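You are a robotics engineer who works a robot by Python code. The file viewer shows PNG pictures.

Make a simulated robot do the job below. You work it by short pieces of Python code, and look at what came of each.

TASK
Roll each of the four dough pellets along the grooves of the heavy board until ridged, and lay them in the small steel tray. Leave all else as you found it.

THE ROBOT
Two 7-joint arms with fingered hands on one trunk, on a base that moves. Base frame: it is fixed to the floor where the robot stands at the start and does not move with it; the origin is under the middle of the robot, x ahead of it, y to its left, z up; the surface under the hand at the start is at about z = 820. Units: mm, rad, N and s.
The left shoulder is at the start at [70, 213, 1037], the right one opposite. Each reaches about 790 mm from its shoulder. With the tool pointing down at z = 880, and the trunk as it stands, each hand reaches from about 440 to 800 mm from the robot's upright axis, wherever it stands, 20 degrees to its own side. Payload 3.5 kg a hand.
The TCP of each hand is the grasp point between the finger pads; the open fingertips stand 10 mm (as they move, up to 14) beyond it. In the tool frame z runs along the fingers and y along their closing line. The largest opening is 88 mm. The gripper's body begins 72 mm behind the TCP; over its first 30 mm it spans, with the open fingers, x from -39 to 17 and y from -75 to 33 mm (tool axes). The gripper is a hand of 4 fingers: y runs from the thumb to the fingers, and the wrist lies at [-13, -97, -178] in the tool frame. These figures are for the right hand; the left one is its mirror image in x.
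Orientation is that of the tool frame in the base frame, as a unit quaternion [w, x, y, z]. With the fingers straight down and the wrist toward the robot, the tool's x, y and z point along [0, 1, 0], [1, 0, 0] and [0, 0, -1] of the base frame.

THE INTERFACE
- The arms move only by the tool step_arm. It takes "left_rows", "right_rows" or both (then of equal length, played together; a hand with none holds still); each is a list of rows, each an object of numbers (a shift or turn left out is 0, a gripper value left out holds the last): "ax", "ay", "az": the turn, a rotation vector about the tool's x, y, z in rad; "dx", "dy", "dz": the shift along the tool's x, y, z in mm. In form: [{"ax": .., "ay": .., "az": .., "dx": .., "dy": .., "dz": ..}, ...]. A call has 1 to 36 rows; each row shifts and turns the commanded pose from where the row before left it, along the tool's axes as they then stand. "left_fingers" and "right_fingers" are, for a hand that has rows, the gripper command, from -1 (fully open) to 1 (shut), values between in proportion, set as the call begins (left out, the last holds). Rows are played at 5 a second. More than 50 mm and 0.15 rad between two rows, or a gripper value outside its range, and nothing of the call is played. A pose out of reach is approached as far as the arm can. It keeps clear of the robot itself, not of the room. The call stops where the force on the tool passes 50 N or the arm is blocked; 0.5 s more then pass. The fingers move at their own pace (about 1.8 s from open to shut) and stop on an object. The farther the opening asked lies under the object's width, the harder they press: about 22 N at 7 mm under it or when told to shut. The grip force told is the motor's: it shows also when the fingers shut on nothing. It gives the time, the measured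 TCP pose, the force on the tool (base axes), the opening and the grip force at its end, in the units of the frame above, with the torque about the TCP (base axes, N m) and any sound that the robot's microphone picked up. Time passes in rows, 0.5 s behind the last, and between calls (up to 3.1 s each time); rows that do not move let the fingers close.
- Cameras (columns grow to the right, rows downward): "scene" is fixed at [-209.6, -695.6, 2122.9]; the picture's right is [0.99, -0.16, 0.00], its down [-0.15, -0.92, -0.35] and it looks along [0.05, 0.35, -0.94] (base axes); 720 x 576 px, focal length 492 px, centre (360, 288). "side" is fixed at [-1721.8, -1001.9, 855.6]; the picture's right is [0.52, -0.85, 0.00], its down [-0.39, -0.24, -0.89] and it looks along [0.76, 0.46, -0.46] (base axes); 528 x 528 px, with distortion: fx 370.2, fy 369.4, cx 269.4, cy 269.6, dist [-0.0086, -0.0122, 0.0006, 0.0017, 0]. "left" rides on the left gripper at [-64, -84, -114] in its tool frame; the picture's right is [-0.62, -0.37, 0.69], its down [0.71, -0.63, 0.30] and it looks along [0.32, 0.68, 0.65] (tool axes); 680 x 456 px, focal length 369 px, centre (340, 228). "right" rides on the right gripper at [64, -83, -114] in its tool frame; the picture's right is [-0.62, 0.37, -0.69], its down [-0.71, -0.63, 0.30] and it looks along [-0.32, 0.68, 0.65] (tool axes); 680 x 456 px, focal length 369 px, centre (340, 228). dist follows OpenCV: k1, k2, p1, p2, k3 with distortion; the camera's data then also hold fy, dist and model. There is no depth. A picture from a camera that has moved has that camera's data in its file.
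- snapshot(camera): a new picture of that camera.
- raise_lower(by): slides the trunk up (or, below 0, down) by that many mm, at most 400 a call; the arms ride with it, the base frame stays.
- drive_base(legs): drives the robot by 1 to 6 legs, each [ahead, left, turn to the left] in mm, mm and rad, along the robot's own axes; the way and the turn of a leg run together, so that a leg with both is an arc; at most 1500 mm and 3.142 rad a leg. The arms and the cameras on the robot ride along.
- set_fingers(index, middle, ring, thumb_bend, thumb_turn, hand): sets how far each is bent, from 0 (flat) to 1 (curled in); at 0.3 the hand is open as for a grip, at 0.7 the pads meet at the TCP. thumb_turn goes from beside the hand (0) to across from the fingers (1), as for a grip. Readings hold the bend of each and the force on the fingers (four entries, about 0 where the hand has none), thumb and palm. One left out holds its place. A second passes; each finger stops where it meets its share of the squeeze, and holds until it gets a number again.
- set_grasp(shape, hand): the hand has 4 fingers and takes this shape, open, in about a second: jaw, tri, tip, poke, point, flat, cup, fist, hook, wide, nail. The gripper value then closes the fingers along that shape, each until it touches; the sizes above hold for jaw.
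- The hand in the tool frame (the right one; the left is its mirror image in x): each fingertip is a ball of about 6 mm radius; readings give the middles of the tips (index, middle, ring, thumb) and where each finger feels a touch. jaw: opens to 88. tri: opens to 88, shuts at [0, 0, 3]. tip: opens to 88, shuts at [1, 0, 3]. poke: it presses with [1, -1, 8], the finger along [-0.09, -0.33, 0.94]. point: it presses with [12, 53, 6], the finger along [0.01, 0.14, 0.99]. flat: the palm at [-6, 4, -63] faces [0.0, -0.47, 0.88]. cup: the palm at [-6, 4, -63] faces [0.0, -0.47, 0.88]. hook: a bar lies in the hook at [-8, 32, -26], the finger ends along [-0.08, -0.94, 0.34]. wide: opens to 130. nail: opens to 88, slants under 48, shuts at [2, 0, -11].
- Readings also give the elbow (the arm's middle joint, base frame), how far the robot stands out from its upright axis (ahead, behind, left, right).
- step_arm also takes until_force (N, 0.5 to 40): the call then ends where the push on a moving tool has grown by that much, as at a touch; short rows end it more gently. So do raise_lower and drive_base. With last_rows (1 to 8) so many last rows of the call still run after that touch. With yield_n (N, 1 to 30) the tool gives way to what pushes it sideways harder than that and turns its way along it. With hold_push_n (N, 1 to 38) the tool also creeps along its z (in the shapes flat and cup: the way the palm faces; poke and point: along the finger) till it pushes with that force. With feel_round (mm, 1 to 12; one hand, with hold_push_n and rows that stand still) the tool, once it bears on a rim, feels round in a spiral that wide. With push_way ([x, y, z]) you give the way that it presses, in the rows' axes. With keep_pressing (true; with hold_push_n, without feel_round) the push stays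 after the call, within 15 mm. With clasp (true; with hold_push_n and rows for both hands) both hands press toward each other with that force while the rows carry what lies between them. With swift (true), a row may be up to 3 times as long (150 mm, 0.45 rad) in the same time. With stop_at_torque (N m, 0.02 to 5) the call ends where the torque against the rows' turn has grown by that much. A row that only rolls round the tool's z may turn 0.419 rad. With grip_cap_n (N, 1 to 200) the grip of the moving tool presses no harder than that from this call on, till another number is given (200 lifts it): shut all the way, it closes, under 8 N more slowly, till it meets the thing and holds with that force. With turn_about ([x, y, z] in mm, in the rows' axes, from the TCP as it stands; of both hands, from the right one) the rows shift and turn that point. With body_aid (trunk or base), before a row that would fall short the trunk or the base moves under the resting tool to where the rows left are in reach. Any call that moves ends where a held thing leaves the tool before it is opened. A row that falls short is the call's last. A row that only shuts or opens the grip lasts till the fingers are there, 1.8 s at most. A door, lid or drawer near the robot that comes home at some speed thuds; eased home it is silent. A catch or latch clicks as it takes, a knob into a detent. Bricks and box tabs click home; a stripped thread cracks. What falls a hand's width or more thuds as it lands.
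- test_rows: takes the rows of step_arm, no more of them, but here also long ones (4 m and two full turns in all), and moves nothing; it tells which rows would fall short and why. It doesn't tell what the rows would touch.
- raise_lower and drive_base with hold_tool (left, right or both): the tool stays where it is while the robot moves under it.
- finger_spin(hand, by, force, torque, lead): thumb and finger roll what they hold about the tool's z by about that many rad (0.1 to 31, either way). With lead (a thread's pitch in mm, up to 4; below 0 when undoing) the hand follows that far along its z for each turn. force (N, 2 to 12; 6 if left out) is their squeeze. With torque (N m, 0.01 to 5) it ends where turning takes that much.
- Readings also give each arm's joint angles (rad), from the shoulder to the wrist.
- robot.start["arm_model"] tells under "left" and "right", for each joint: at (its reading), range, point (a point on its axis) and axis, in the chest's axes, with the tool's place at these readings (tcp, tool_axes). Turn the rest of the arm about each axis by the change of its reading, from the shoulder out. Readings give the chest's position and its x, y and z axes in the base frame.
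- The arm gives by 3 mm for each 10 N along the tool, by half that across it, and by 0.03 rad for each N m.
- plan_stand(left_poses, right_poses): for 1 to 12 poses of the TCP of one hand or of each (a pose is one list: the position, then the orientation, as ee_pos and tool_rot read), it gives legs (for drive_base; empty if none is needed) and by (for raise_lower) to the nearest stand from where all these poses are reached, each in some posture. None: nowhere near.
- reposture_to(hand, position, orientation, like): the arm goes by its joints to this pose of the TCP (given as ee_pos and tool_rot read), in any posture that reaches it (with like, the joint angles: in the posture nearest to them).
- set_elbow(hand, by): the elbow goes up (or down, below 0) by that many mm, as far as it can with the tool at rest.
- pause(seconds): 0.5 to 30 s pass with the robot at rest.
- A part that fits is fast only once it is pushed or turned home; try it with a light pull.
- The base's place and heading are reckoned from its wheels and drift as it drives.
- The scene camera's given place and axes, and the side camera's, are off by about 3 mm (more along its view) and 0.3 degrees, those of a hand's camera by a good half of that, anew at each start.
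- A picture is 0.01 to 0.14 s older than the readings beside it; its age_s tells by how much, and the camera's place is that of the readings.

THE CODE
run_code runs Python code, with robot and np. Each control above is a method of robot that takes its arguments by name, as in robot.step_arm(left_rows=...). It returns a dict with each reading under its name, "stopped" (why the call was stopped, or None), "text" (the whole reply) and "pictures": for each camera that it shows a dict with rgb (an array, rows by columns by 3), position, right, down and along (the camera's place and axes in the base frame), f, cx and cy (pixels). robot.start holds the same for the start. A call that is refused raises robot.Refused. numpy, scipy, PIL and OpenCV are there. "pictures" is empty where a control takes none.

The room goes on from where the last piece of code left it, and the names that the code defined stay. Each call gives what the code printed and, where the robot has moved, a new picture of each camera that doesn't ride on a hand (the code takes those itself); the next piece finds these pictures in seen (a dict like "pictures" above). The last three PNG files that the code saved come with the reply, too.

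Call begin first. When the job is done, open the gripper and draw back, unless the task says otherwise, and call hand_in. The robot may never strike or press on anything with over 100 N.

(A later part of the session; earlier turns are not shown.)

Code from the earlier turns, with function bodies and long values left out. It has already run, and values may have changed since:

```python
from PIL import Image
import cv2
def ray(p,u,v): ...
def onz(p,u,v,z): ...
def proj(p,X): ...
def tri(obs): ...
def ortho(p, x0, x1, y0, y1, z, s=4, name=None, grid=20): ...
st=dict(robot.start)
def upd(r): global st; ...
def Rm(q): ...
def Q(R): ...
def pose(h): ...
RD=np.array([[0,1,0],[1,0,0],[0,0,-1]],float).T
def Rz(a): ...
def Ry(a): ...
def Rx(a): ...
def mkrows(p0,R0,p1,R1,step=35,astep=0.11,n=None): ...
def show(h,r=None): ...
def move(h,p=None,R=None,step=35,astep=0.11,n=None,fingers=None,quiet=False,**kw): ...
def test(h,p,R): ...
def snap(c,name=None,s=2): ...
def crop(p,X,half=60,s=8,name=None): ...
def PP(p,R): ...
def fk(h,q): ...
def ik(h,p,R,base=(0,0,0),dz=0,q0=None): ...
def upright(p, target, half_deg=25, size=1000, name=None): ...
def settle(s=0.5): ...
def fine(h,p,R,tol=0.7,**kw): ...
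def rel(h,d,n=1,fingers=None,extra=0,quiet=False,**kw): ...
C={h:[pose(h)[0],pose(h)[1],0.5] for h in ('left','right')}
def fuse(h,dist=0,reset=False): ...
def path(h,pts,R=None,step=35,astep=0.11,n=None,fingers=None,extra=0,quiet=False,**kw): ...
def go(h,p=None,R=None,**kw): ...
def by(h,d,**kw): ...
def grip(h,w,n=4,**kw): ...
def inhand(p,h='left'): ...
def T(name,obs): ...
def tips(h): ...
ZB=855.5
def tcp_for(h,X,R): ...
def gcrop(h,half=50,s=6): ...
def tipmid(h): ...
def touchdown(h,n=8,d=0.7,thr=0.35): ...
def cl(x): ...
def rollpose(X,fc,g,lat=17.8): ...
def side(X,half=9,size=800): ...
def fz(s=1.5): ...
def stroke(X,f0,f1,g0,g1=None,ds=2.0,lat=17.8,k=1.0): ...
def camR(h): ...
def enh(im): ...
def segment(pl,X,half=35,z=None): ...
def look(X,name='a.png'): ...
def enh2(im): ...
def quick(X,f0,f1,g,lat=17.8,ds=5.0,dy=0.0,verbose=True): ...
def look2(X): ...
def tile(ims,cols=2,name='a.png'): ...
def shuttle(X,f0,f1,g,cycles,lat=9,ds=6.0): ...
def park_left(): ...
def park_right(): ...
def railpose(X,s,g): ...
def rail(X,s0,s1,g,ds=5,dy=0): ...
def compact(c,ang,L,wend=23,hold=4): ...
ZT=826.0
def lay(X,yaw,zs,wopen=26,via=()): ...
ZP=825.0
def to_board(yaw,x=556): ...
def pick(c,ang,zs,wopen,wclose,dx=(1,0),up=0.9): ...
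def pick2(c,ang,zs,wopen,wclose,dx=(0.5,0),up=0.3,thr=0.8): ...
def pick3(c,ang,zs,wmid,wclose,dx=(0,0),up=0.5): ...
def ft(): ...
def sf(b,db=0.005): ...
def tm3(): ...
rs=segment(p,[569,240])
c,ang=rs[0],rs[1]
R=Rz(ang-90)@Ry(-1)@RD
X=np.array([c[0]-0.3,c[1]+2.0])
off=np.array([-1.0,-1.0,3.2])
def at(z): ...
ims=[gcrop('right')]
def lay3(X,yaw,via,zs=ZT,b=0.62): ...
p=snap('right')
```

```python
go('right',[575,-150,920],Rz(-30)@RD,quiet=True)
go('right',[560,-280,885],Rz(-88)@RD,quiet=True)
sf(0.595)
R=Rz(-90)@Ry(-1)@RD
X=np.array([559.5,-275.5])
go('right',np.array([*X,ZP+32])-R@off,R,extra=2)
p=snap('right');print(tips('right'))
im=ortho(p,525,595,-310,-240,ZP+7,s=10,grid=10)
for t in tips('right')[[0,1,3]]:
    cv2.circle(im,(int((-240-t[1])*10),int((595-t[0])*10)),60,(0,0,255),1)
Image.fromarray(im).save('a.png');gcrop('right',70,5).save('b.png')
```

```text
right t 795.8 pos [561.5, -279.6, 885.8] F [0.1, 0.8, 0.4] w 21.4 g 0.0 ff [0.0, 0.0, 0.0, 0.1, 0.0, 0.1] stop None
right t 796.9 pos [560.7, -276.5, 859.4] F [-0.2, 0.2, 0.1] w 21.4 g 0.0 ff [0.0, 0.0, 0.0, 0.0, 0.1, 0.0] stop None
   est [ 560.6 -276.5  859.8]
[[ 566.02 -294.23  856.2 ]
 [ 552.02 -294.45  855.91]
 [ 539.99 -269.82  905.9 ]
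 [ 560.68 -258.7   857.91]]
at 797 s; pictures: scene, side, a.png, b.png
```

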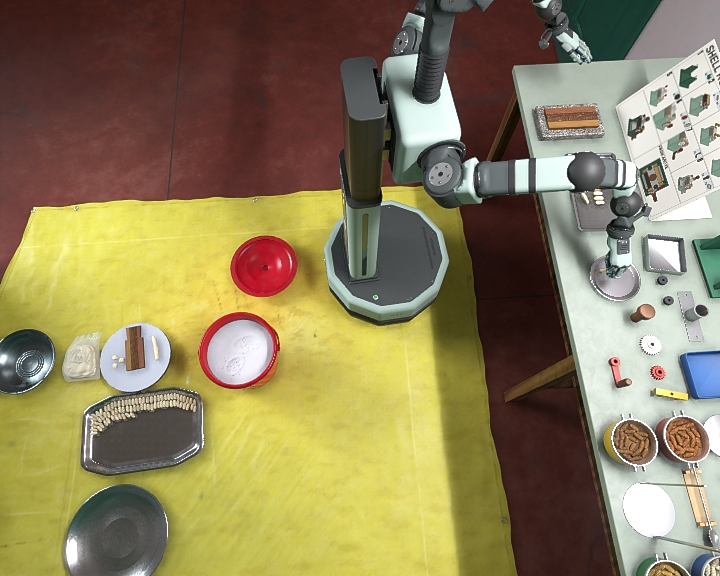

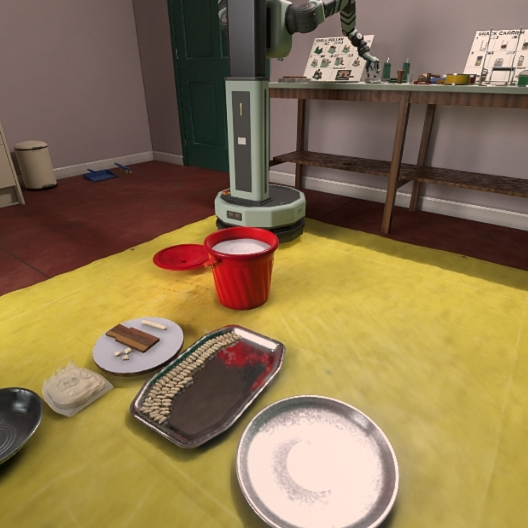

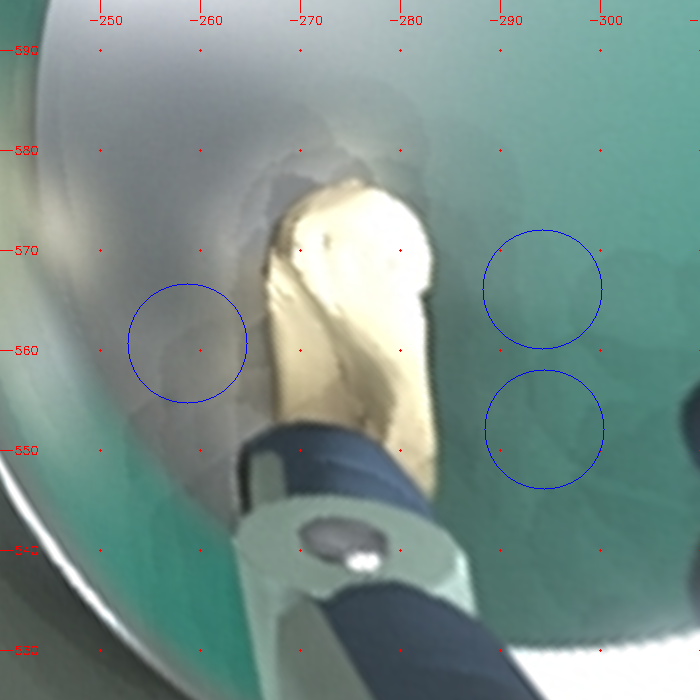

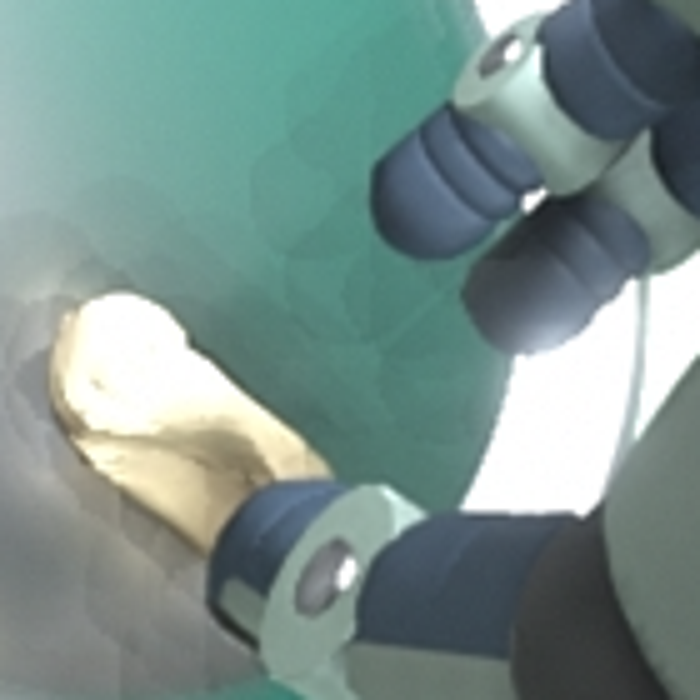

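```python
def pick4(X,yaw,zs,b):
    R=Rz(yaw)@Ry(-1)@RD
    at=lambda z: np.array([*X,z])-R@off
    go('right',at(zs+24),R,step=10,extra=2,quiet=True)
    go('right',at(zs+10),R,step=6,extra=2,quiet=True)
    touchdown('right',8,d=0.5,thr=0.4)
    by('right',[0,0,0.9],extra=1,quiet=True)
    ims=[gcrop('right')]
    sf(0.645);sf(b);ims.append(gcrop('right'));ft();print(tips('right')[:,2])
    r=by('right',[0,0,8],step=2);ims.append(gcrop('right'))
    tile(ims,3,'c.png');return r
r=pick4([561.5,-274.2],-90,ZP,0.668)
```

```text
touch [831.36 831.07 881.08 833.08] [0.0, 0.0, 0.1, 0.0, 0.0, 0.1] 7
right t 804.8 pos [561.8, -275.1, 835.5] F [0.4, -0.4, 0.0] w 12.3 g 0.3 ff [0.0, 0.0, 0.1, 0.0, 0.0, 0.1] stop None
right t 805.6 pos [561.8, -275.1, 835.5] F [-1.3, -0.1, 0.0] w 7.3 g 0.1 ff [0.0, 0.0, 0.0, 0.0, 0.0, 0.0] stop None
fingers [0.65, 0.65, 0.95, 0.65, 1.0] [[5.3, 11.0, 4.4], [-9.2, 11.1, 3.7], [-20.6, -5.9, -46.2], [0.3, -11.6, 1.9]] [('right_gripper_width', 7.3)]
[831.58 832.29 881.92 833.72]
right t 806.6 pos [562.6, -275.1, 838.6] F [0.1, -1.2, -0.3] w 7.1 g 0.0 ff [0.1, 0.0, 0.1, 0.1, 0.1, 0.0] stop stopped in row 3 (right hand): the held thing left the tool; the commanded pose is now the measured one
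   est [ 562.6 -275.1  838.6]
at 807 s; pictures: scene, side, c.png
```

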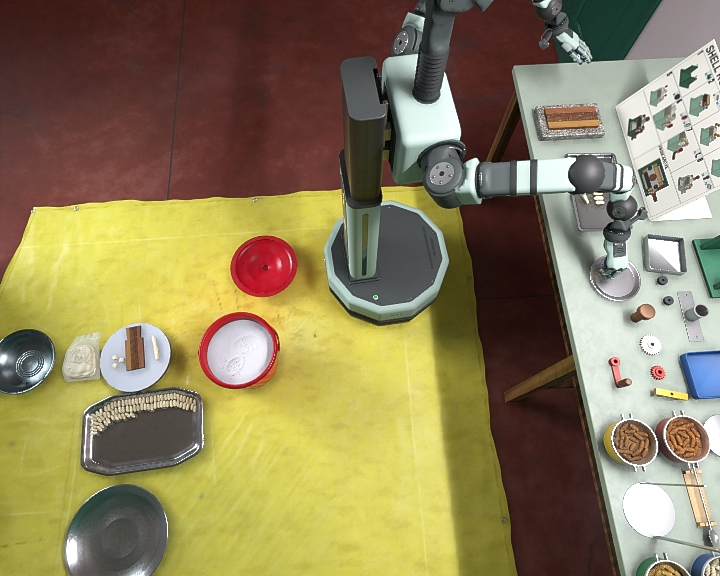

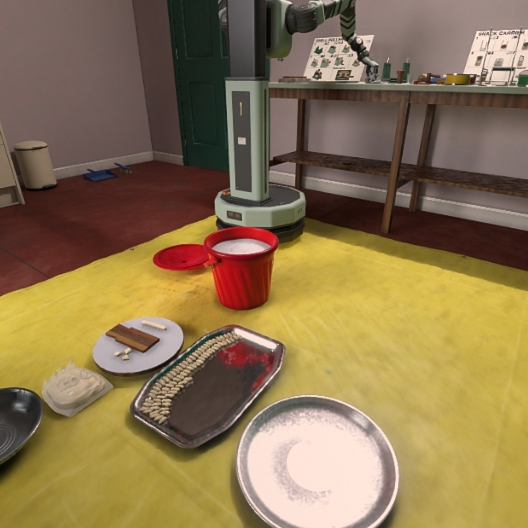

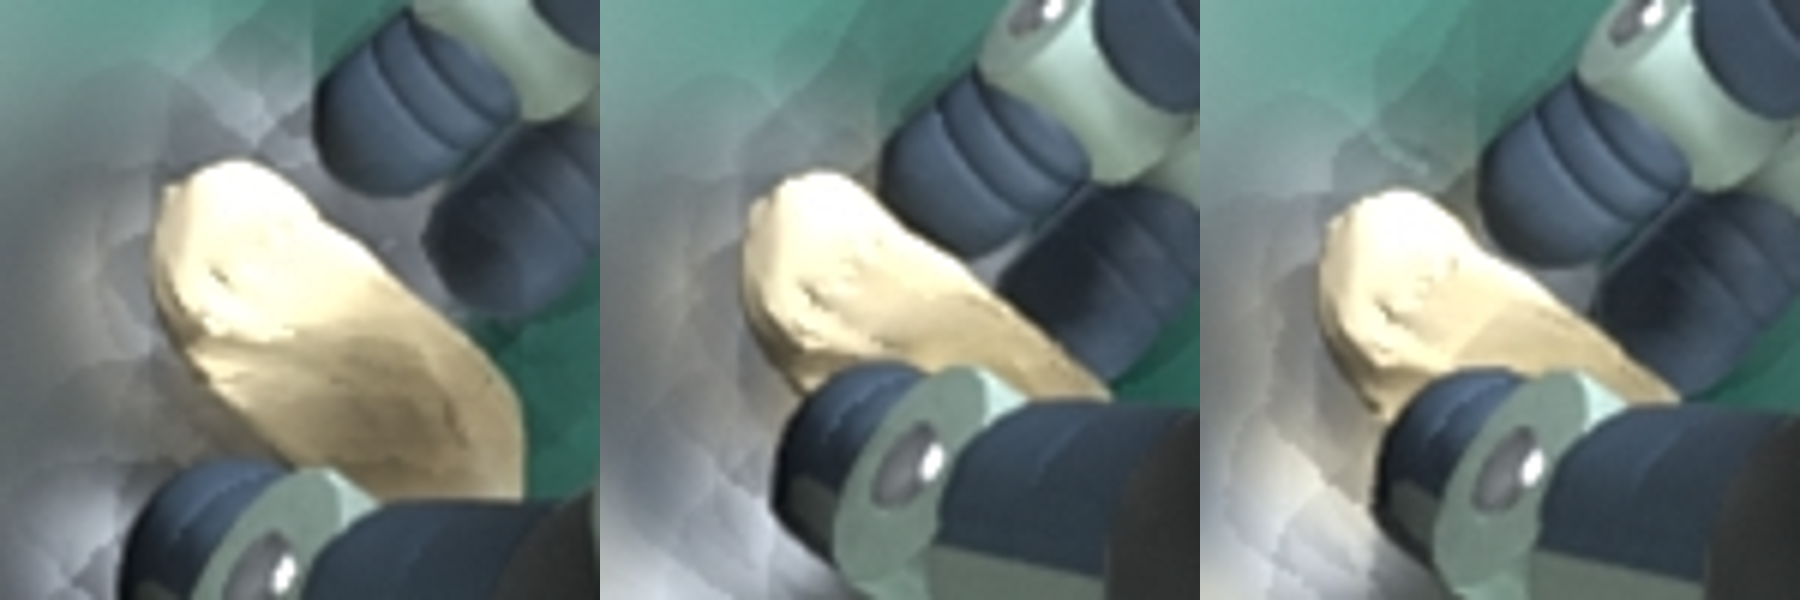

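```python
sf(0.60)
r=pick4([566.0,-274.8],-92,ZP,0.675)
```

```text
right t 807.9 pos [562.5, -275.2, 838.8] F [0.2, 0.9, 0.6] w 20.1 g 0.0 ff [0.1, 0.0, 0.0, 0.0, 0.0, 0.0] stop None
touch [831.18 830.28 879.82 832.16] [0.1, 0.3, 0.1, 0.0, 2.2, 0.0] 6
right t 815.8 pos [565.9, -276.4, 834.8] F [0.4, 1.0, 3.5] w 17.1 g 1.4 ff [0.0, 0.0, 0.0, 0.0, 3.2, 0.0] stop None
right t 817.1 pos [565.8, -276.9, 834.3] F [0.9, 0.2, 2.0] w 6.4 g 1.5 ff [0.0, 0.1, 0.1, 0.0, 2.5, 0.0] stop None
fingers [0.66, 0.66, 0.95, 0.67, 1.0] [[4.6, 9.3, 3.1], [-8.7, 9.5, 3.9], [-20.6, -5.9, -46.2], [0.0, -10.6, 3.1]] [('right_gripper_width', 6.4)]
[831.7  830.81 880.57 831.36]
right t 818.2 pos [567.0, -276.0, 843.7] F [-0.9, -0.1, 0.3] w 4.3 g 0.0 ff [0.0, 0.0, 0.0, 0.0, 0.0, 0.1] stop None
   est [ 566.7 -275.7  842.8]
at 818 s; pictures: scene, side, c.png
```

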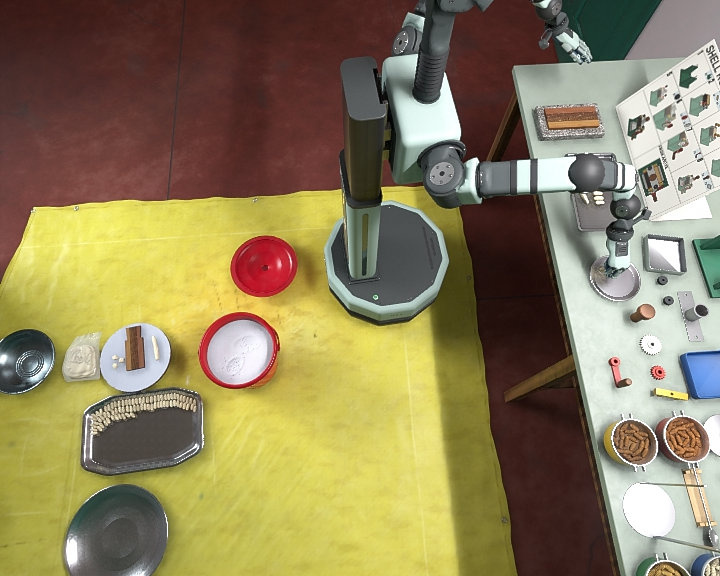

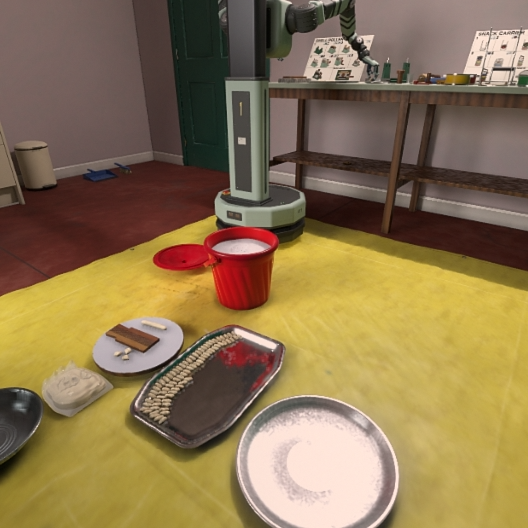

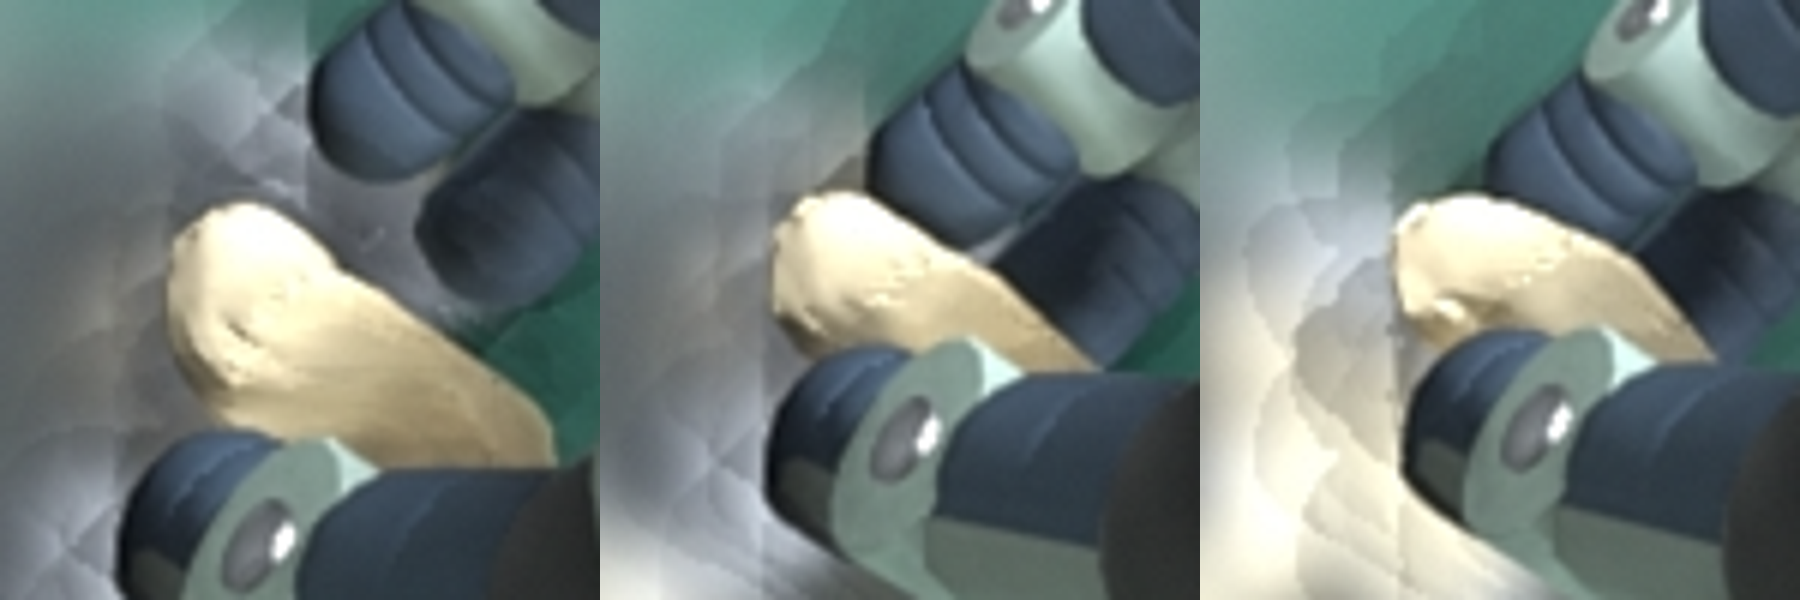

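```python
ims=[gcrop('right',60,5)]
r=by('right',[6,-6,8],step=3);ims.append(gcrop('right',60,5))
settle(2);ims.append(gcrop('right',60,5))
tile(ims,3,'c.png')
```

```text
right t 819.3 pos [573.7, -282.7, 849.8] F [0.5, 0.4, 0.8] w 4.1 g 0.2 ff [0.0, 0.0, 0.0, 0.0, 0.0, 0.1] stop None
   est [ 572.9 -281.9  850.6]
at 821 s; pictures: scene, side, c.png
```

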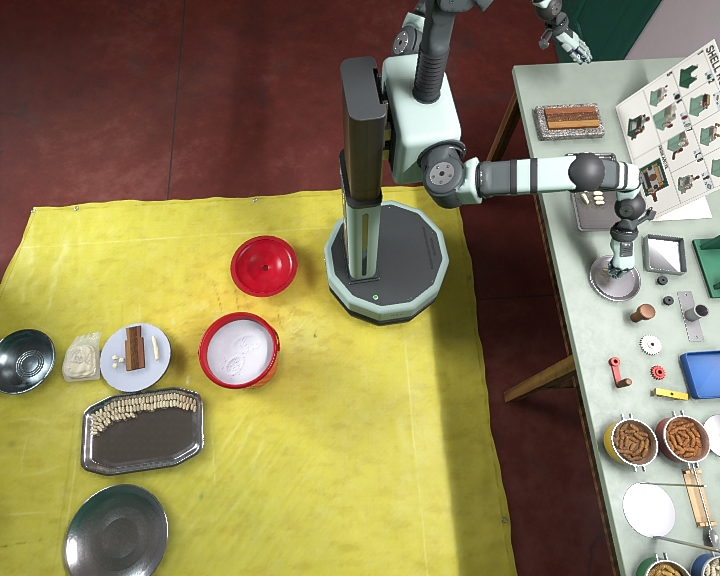

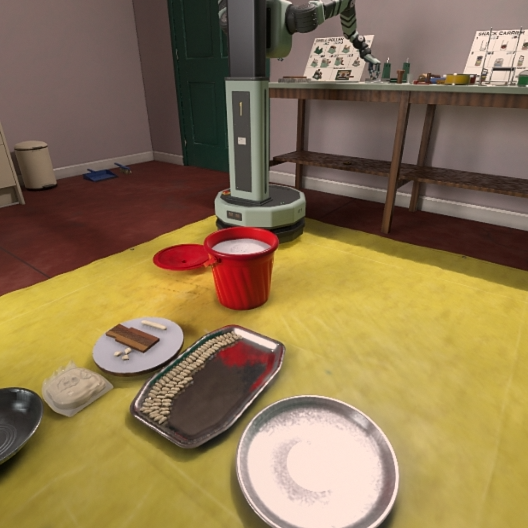

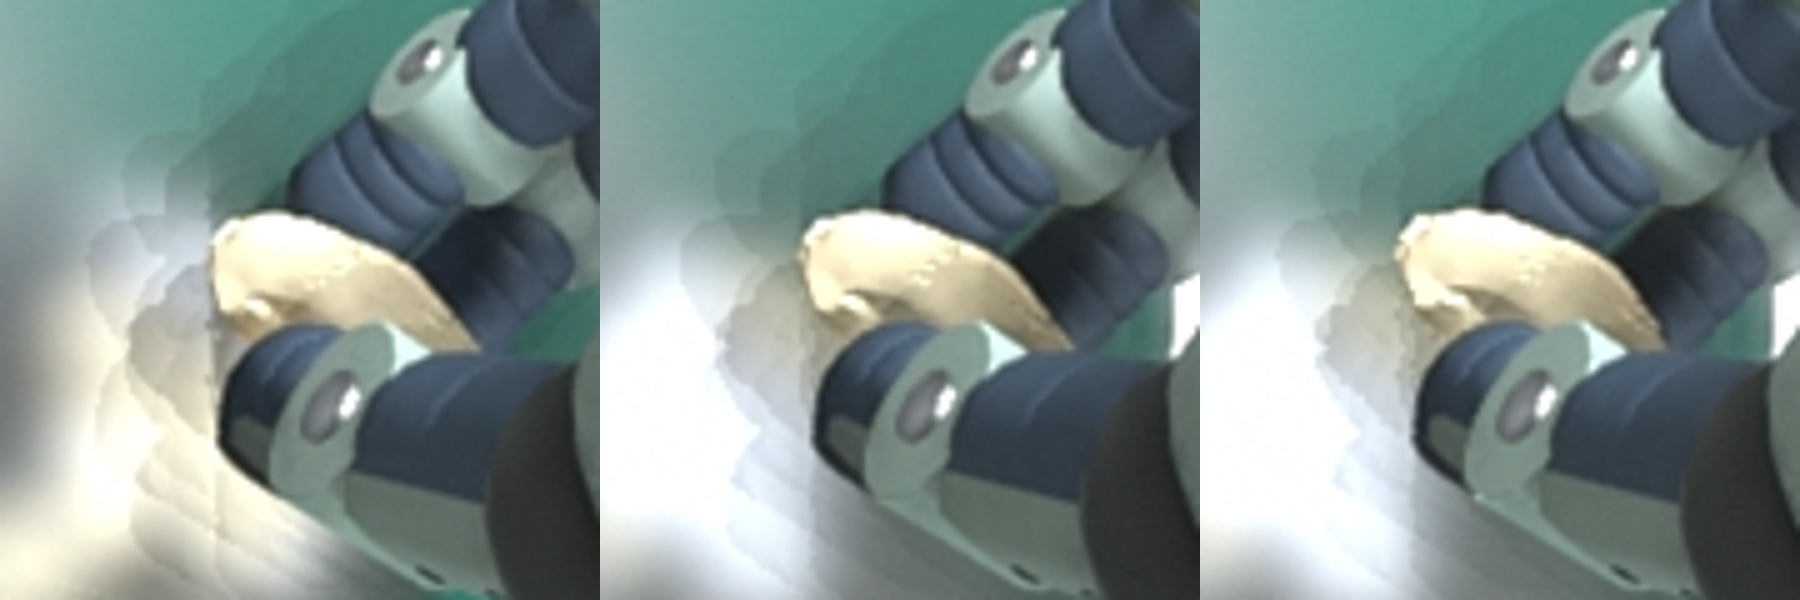

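```python
R=C['right'][1]
go('right',np.array([584,-296,ZP+20])-R@off,R,step=5,quiet=True)
go('right',np.array([589,-297,ZP+9])-R@off,R,step=3,extra=1)
sf(0.60)
by('right',[0,0,28],step=6,quiet=True)
go('right',[590,-325,875],Rz(-45)@RD,extra=2,quiet=True)
p=snap('right');ortho(p,545,625,-335,-255,ZP+7,s=10,grid=10,name='a.png')
```

```text
right t 823.8 pos [589.1, -297.0, 836.9] F [0.0, -0.1, 0.2] w 4.0 g 0.1 ff [0.0, 0.0, 0.1, 0.0, 0.1, 0.0] stop None
   est [ 589.8 -297.8  837.2]
right t 825.1 pos [589.0, -297.0, 837.1] F [0.5, 0.0, -0.6] w 19.6 g 0.1 ff [0.0, 0.0, 0.0, 0.0, 0.0, 0.0] stop None
at 829 s; pictures: scene, side, a.png
```

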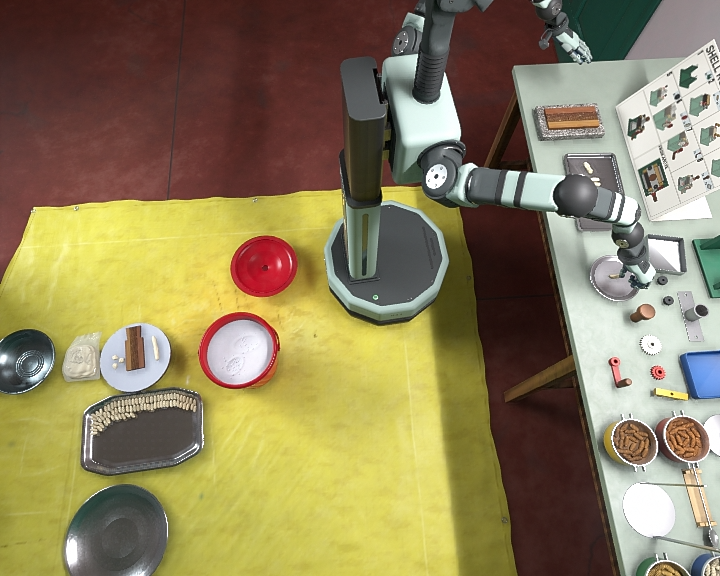

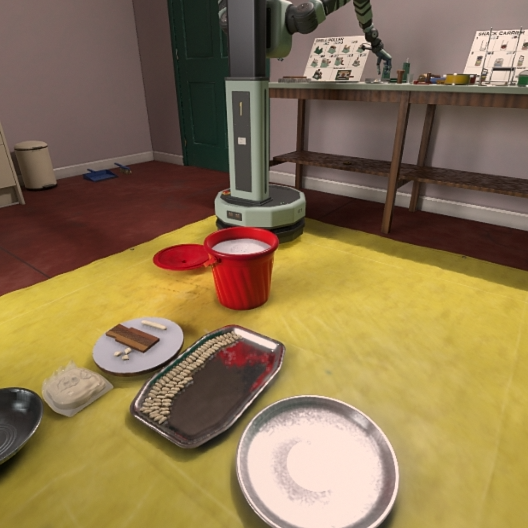

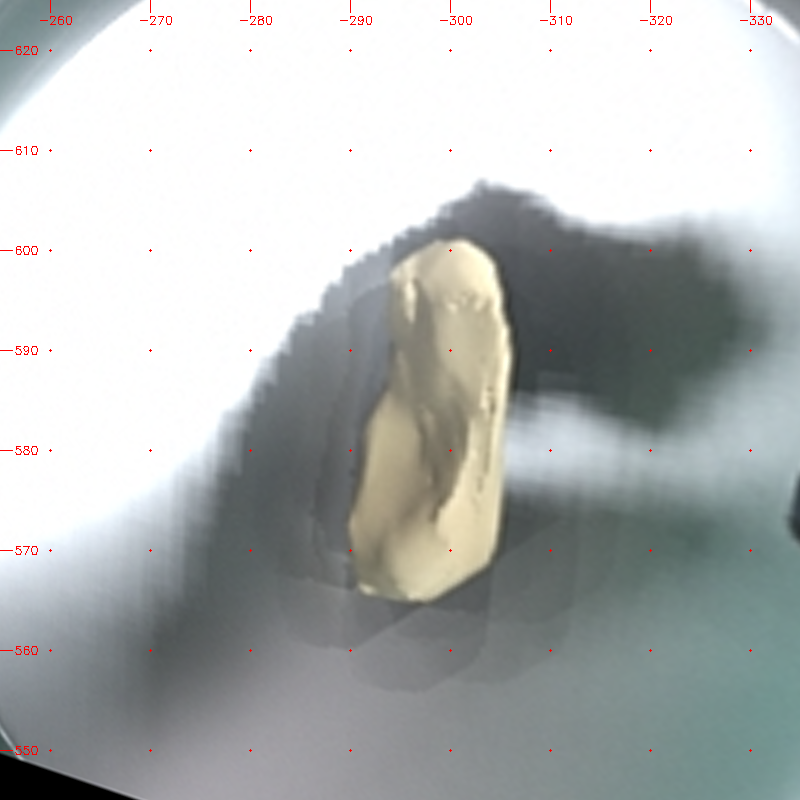

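```python
RC=Rz(-8)@RD
go('right',[583,-298,880],RC,quiet=True)
grip('right',47,n=3,grip_cap_n=1);ft()
c=[583.0,-298.0]
go('right',tcp_for('right',[*c,ZP+26],RC),RC,step=10,extra=2,quiet=True)
go('right',tcp_for('right',[*c,ZP+10.5],RC),RC,step=6,extra=2)
touchdown('right',6,thr=0.4)
by('right',[0,0,1.0],quiet=True)
ims=[gcrop('right',70,4)]
for w in (36,31,26):
    grip('right',w,n=6,grip_cap_n=2);ims.append(gcrop('right',70,4))
settle(2);show('right');ims.append(gcrop('right',70,4))
tile(ims,3,'c.png')
```

```text
right t 832.3 pos [583.1, -298.9, 879.7] F [0.9, 0.3, 0.2] w 44.6 g 0.0 ff [0.0, 0.0, 0.1, 0.0, 0.1, 0.0] stop None
tri [0.49, 0.49, 0.95, 0.49, 1.0] [[6.3, 28.4, 3.9], [-7.6, 29.0, 4.0], [-20.6, -5.9, -46.2], [0.0, -30.5, 3.4]] [('right_gripper_width', 44.6)]
right t 834.5 pos [583.5, -295.9, 840.0] F [-0.4, 0.9, 0.7] w 44.6 g 0.1 ff [0.0, 0.0, 0.0, 0.0, 0.0, 0.0] stop None
   est [ 583.8 -297.3  839.4]
touch [831.34 831.25 881.51 831.91] [0.0, 0.1, 0.1, 0.1, 0.1, 0.0] 5
right t 840.1 pos [584.1, -296.9, 835.9] F [0.2, 0.4, 0.5] w 34.1 g 0.1 ff [0.1, 0.1, 0.0, 0.1, 0.1, 0.0] stop None
right t 841.5 pos [584.1, -296.9, 835.8] F [-0.3, -0.2, 0.0] w 31.0 g 0.0 ff [0.0, 0.1, 0.1, 0.0, 0.0, 0.1] stop None
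right t 843.1 pos [584.1, -296.9, 835.9] F [1.0, 0.1, 0.4] w 20.8 g 0.4 ff [0.0, 0.1, 0.1, 0.1, 0.0, 0.1] stop None
right t 845.1 pos [584.1, -296.9, 835.9] F [-0.7, 0.2, -0.1] w 13.2 g 1.1 ff [0.0, 0.0, 0.0, 0.1, 0.1, 0.1] stop None
at 845 s; pictures: scene, side, c.png
```

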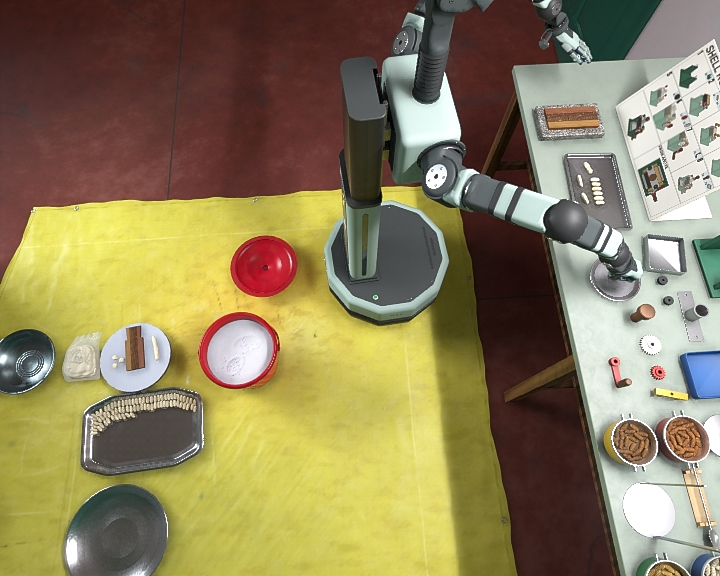

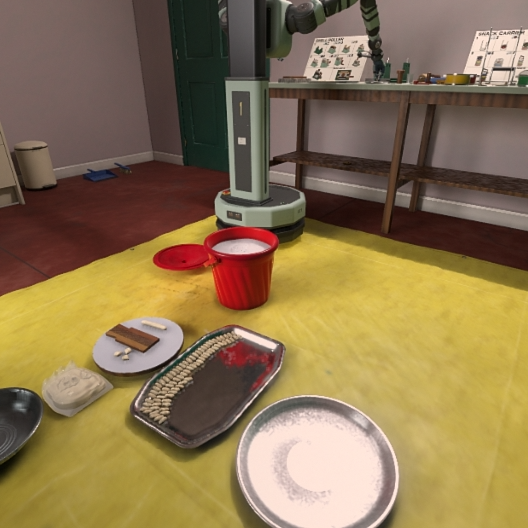

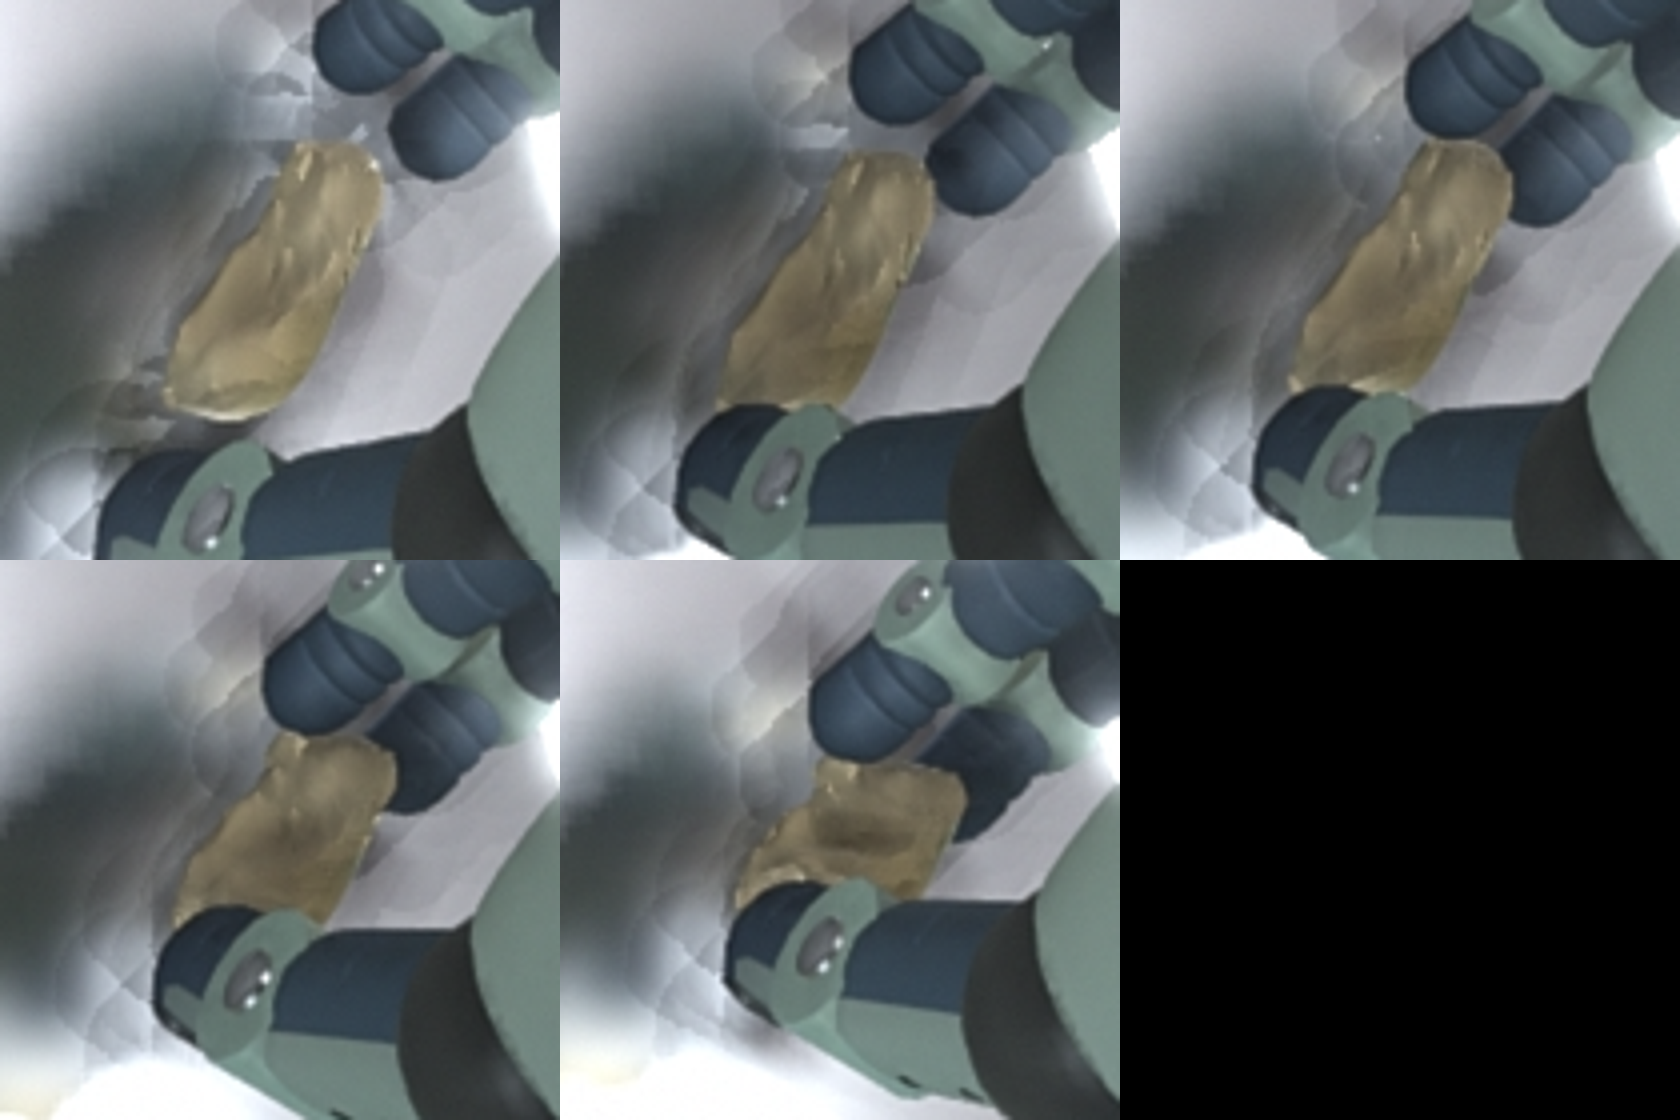

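```python
grip('right',36,n=3,grip_cap_n=5)
by('right',[0,0,28],step=8,quiet=True)
go('right',[590,-325,875],Rz(-45)@RD,extra=2,quiet=True)
p=snap('right');a=ortho(p,555,615,-328,-268,ZP+7,s=10,grid=10)
go('right',[610,-290,870],Rz(0)@RD,extra=2,quiet=True)
p=snap('right');b=ortho(p,555,615,-328,-268,ZP+7,s=10,grid=10)
Image.fromarray(np.hstack([a,b])).save('a.png')
```

```text
right t 846.5 pos [584.1, -296.9, 835.8] F [0.6, 0.7, 1.2] w 36.0 g 0.0 ff [0.0, 0.0, 0.1, 0.0, 0.1, 0.0] stop None
at 852 s; pictures: scene, side, a.png
```

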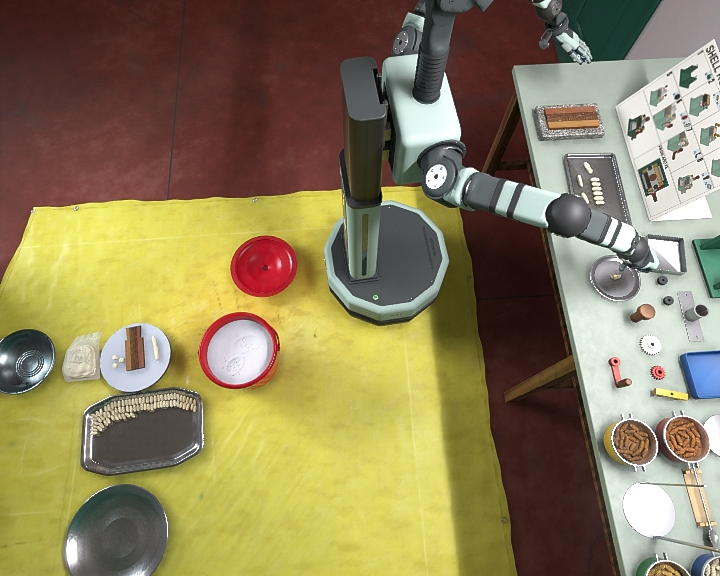

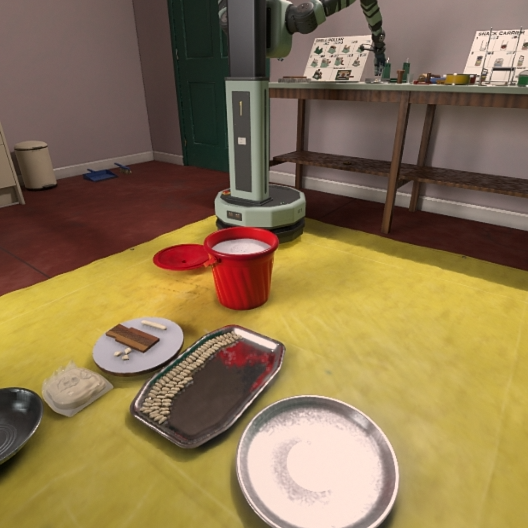

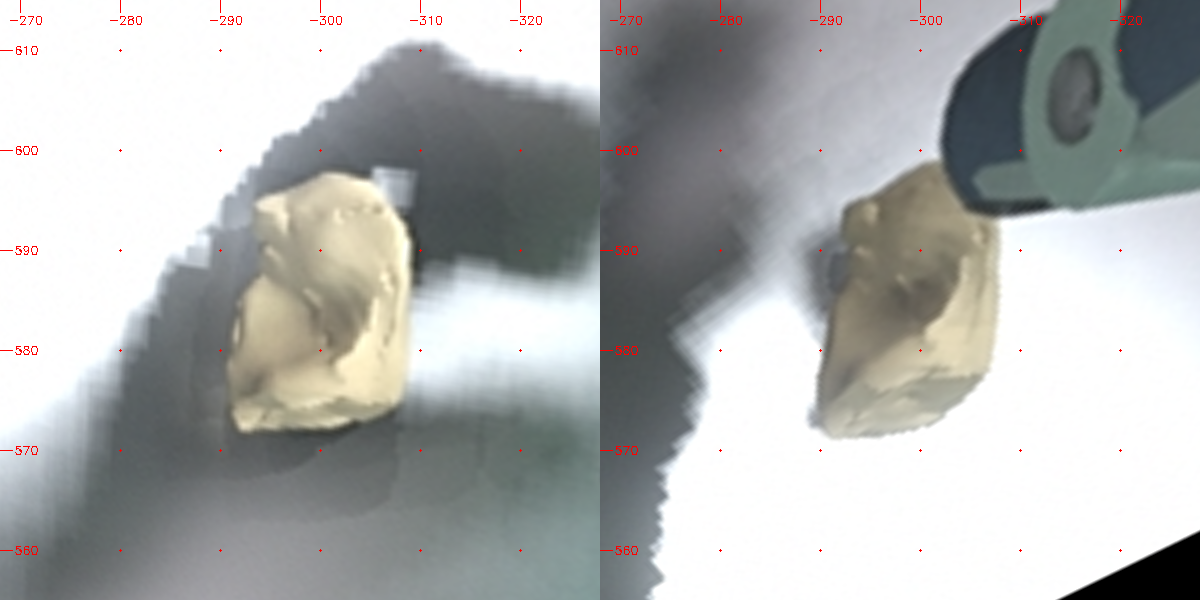

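```python
sf(0.54);ft()
def pick4(X,yaw,zs,b0,b,up=0.9):
    R=Rz(yaw)@Ry(-1)@RD
    at=lambda z: np.array([*X,z])-R@off
    go('right',at(zs+36),R,quiet=True)
    go('right',at(zs+24),R,step=10,extra=2,quiet=True)
    go('right',at(zs+9.5),R,step=6,extra=2,quiet=True)
    touchdown('right',6,d=0.5,thr=0.35)
    by('right',[0,0,up],extra=1,quiet=True)
    ims=[gcrop('right',60,5)]
    sf(b0);sf(b);ims.append(gcrop('right',60,5));ft();print(tips('right')[:,2])
    r=by('right',[0,0,10],step=2);ims.append(gcrop('right',60,5))
    tile(ims,3,'c.png');return r
r=pick4([585.0,-300.3],-10,ZP,0.585,0.615)
```

```text
right t 852.4 pos [610.7, -290.4, 868.9] F [0.4, 0.3, -0.3] w 33.4 g 0.0 ff [0.0, 0.0, 0.0, 0.0, 0.0, 0.1] stop None
fingers [0.54, 0.54, 0.95, 0.54, 1.0] [[5.9, 23.2, 3.1], [-8.8, 24.2, 2.7], [-21.2, -5.4, -46.8], [0.0, -25.0, 3.7]] [('right_gripper_width', 33.4)]
touch [832.03 832.4  881.42 830.71] [0.0, 0.0, 0.0, 0.0, 0.1, 0.1] 5
right t 859.9 pos [586.3, -300.3, 835.3] F [0.2, 0.5, 0.8] w 25.5 g 0.0 ff [0.0, 0.0, 0.1, 0.1, 0.1, 0.1] stop None
right t 860.8 pos [586.3, -300.2, 835.4] F [-0.3, -0.1, 0.4] w 18.1 g 0.1 ff [0.1, 0.0, 0.0, 0.0, 0.1, 0.0] stop None
fingers [0.62, 0.61, 0.95, 0.61, 1.0] [[4.9, 16.4, 2.9], [-9.5, 16.3, 2.6], [-21.2, -5.4, -46.8], [1.0, -17.2, 3.3]] [('right_gripper_width', 18.1)]
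[833.15 833.4  882.44 832.25]
right t 862.1 pos [586.6, -300.8, 845.8] F [-0.6, 0.8, 0.1] w 17.9 g 0.0 ff [0.1, 0.0, 0.0, 0.1, 0.1, 0.0] stop None
   est [ 586.1 -300.2  845.8]
at 862 s; pictures: scene, side, c.png
```

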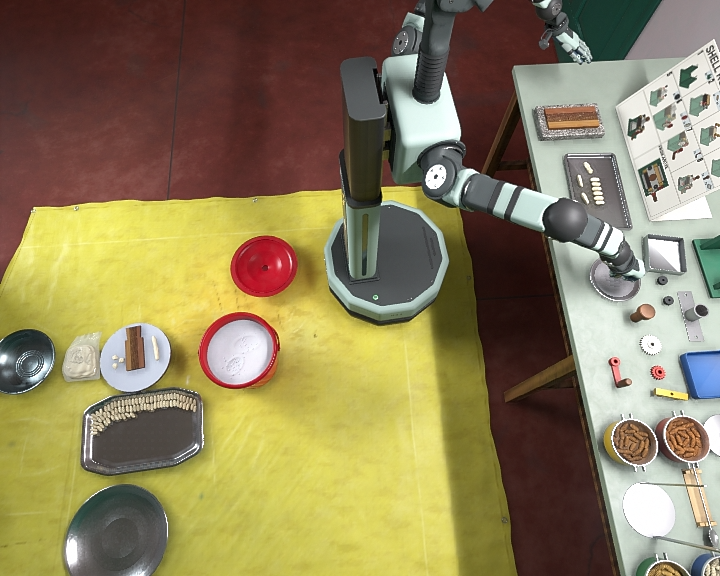

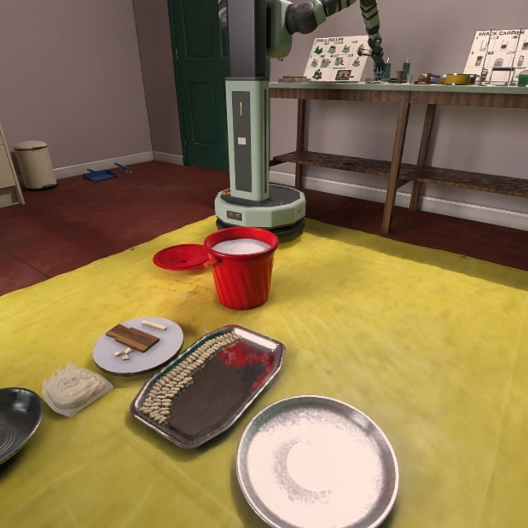

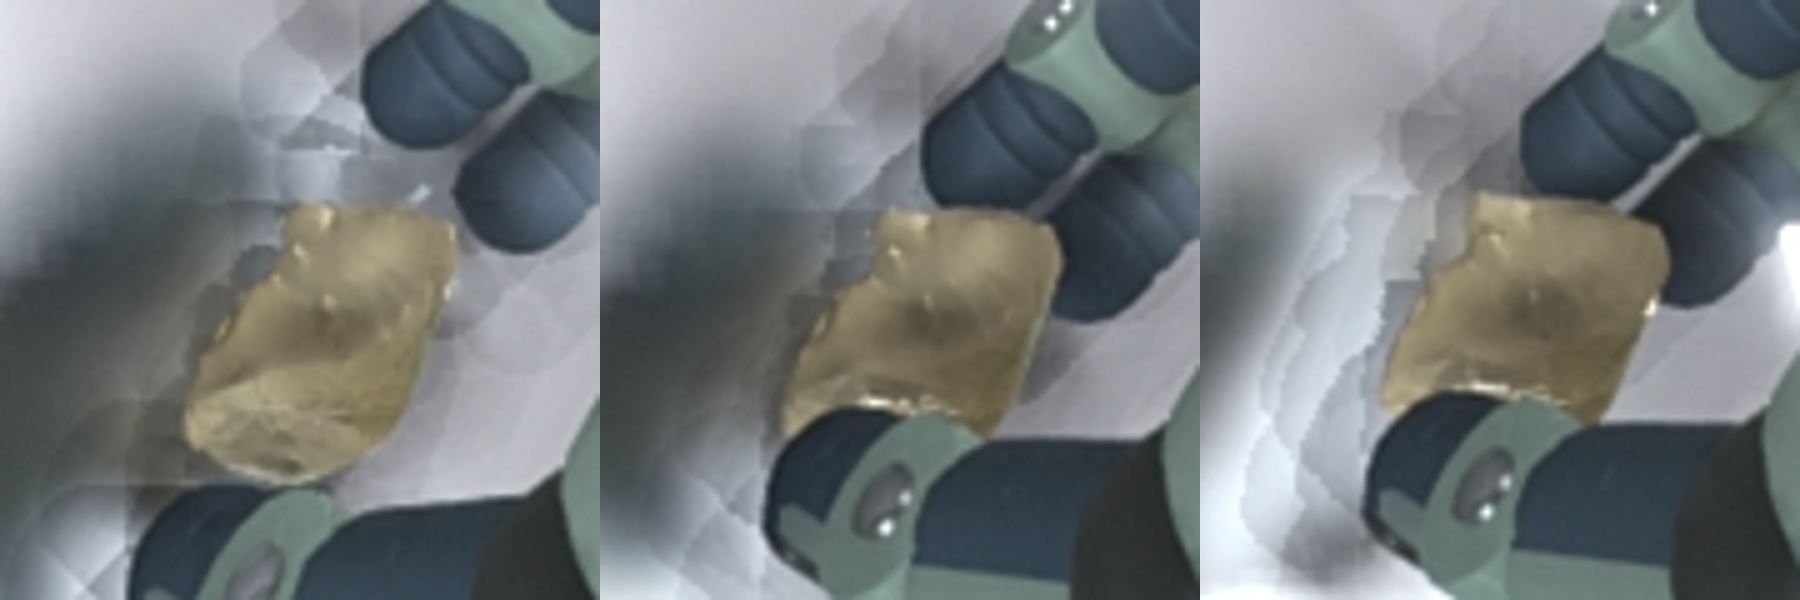

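```python
sf(0.622)
def Rh(y): return Rz(y)@Ry(-1)@RD
X=np.array([556,cl(556)])
way=[([586,-290,866],Rh(-10)),([585,-100,866],Rh(10)),([580,110,880],Rh(60)),(np.array([*X,ZB+24])-Rh(85)@off,Rh(85)),(np.array([*X,ZB+10])-Rh(85)@off,Rh(85))]
rows=[];p0,R0=C['right'][0],C['right'][1]
for p_,R_ in way: rows+=mkrows(p0,R0,np.array(p_,float),R_,50,0.15);p0,R0=np.array(p_,float),R_
t=robot.test_rows(right_rows=rows)['text'];print(t)
if t.startswith('every'):
    lay3(X,85,[(way[0][0],way[0][1],8),(way[1][0],way[1][1],22),(way[2][0],way[2][1],22)],zs=ZB+0.8,b=0.55)
```

```text
right t 863.0 pos [586.5, -300.9, 846.1] F [-0.2, 0.0, -0.2] w 17.2 g 0.1 ff [0.0, 0.0, 0.1, 0.0, 0.0, 0.0] stop None
every row is in reach
right fingertips at the last pose, as now bent (base frame): [[549.0, 258.0, 864.0], [563.0, 256.0, 864.0], [573.0, 234.0, 914.0], [550.0, 225.0, 863.0]]
right t 873.6 pos [554.7, 241.8, 869.1] F [-0.1, -0.6, 0.5] w 16.7 g 0.0 ff [0.1, 0.0, 0.0, 0.1, 0.1, 0.1] stop None
   est [554.9 242.  868.8]
right t 874.9 pos [554.4, 241.8, 868.7] F [0.7, -0.2, -0.1] w 31.0 g 0.1 ff [0.0, 0.0, 0.0, 0.1, 0.1, 0.1] stop None
at 876 s; pictures: scene, side, c.png
```

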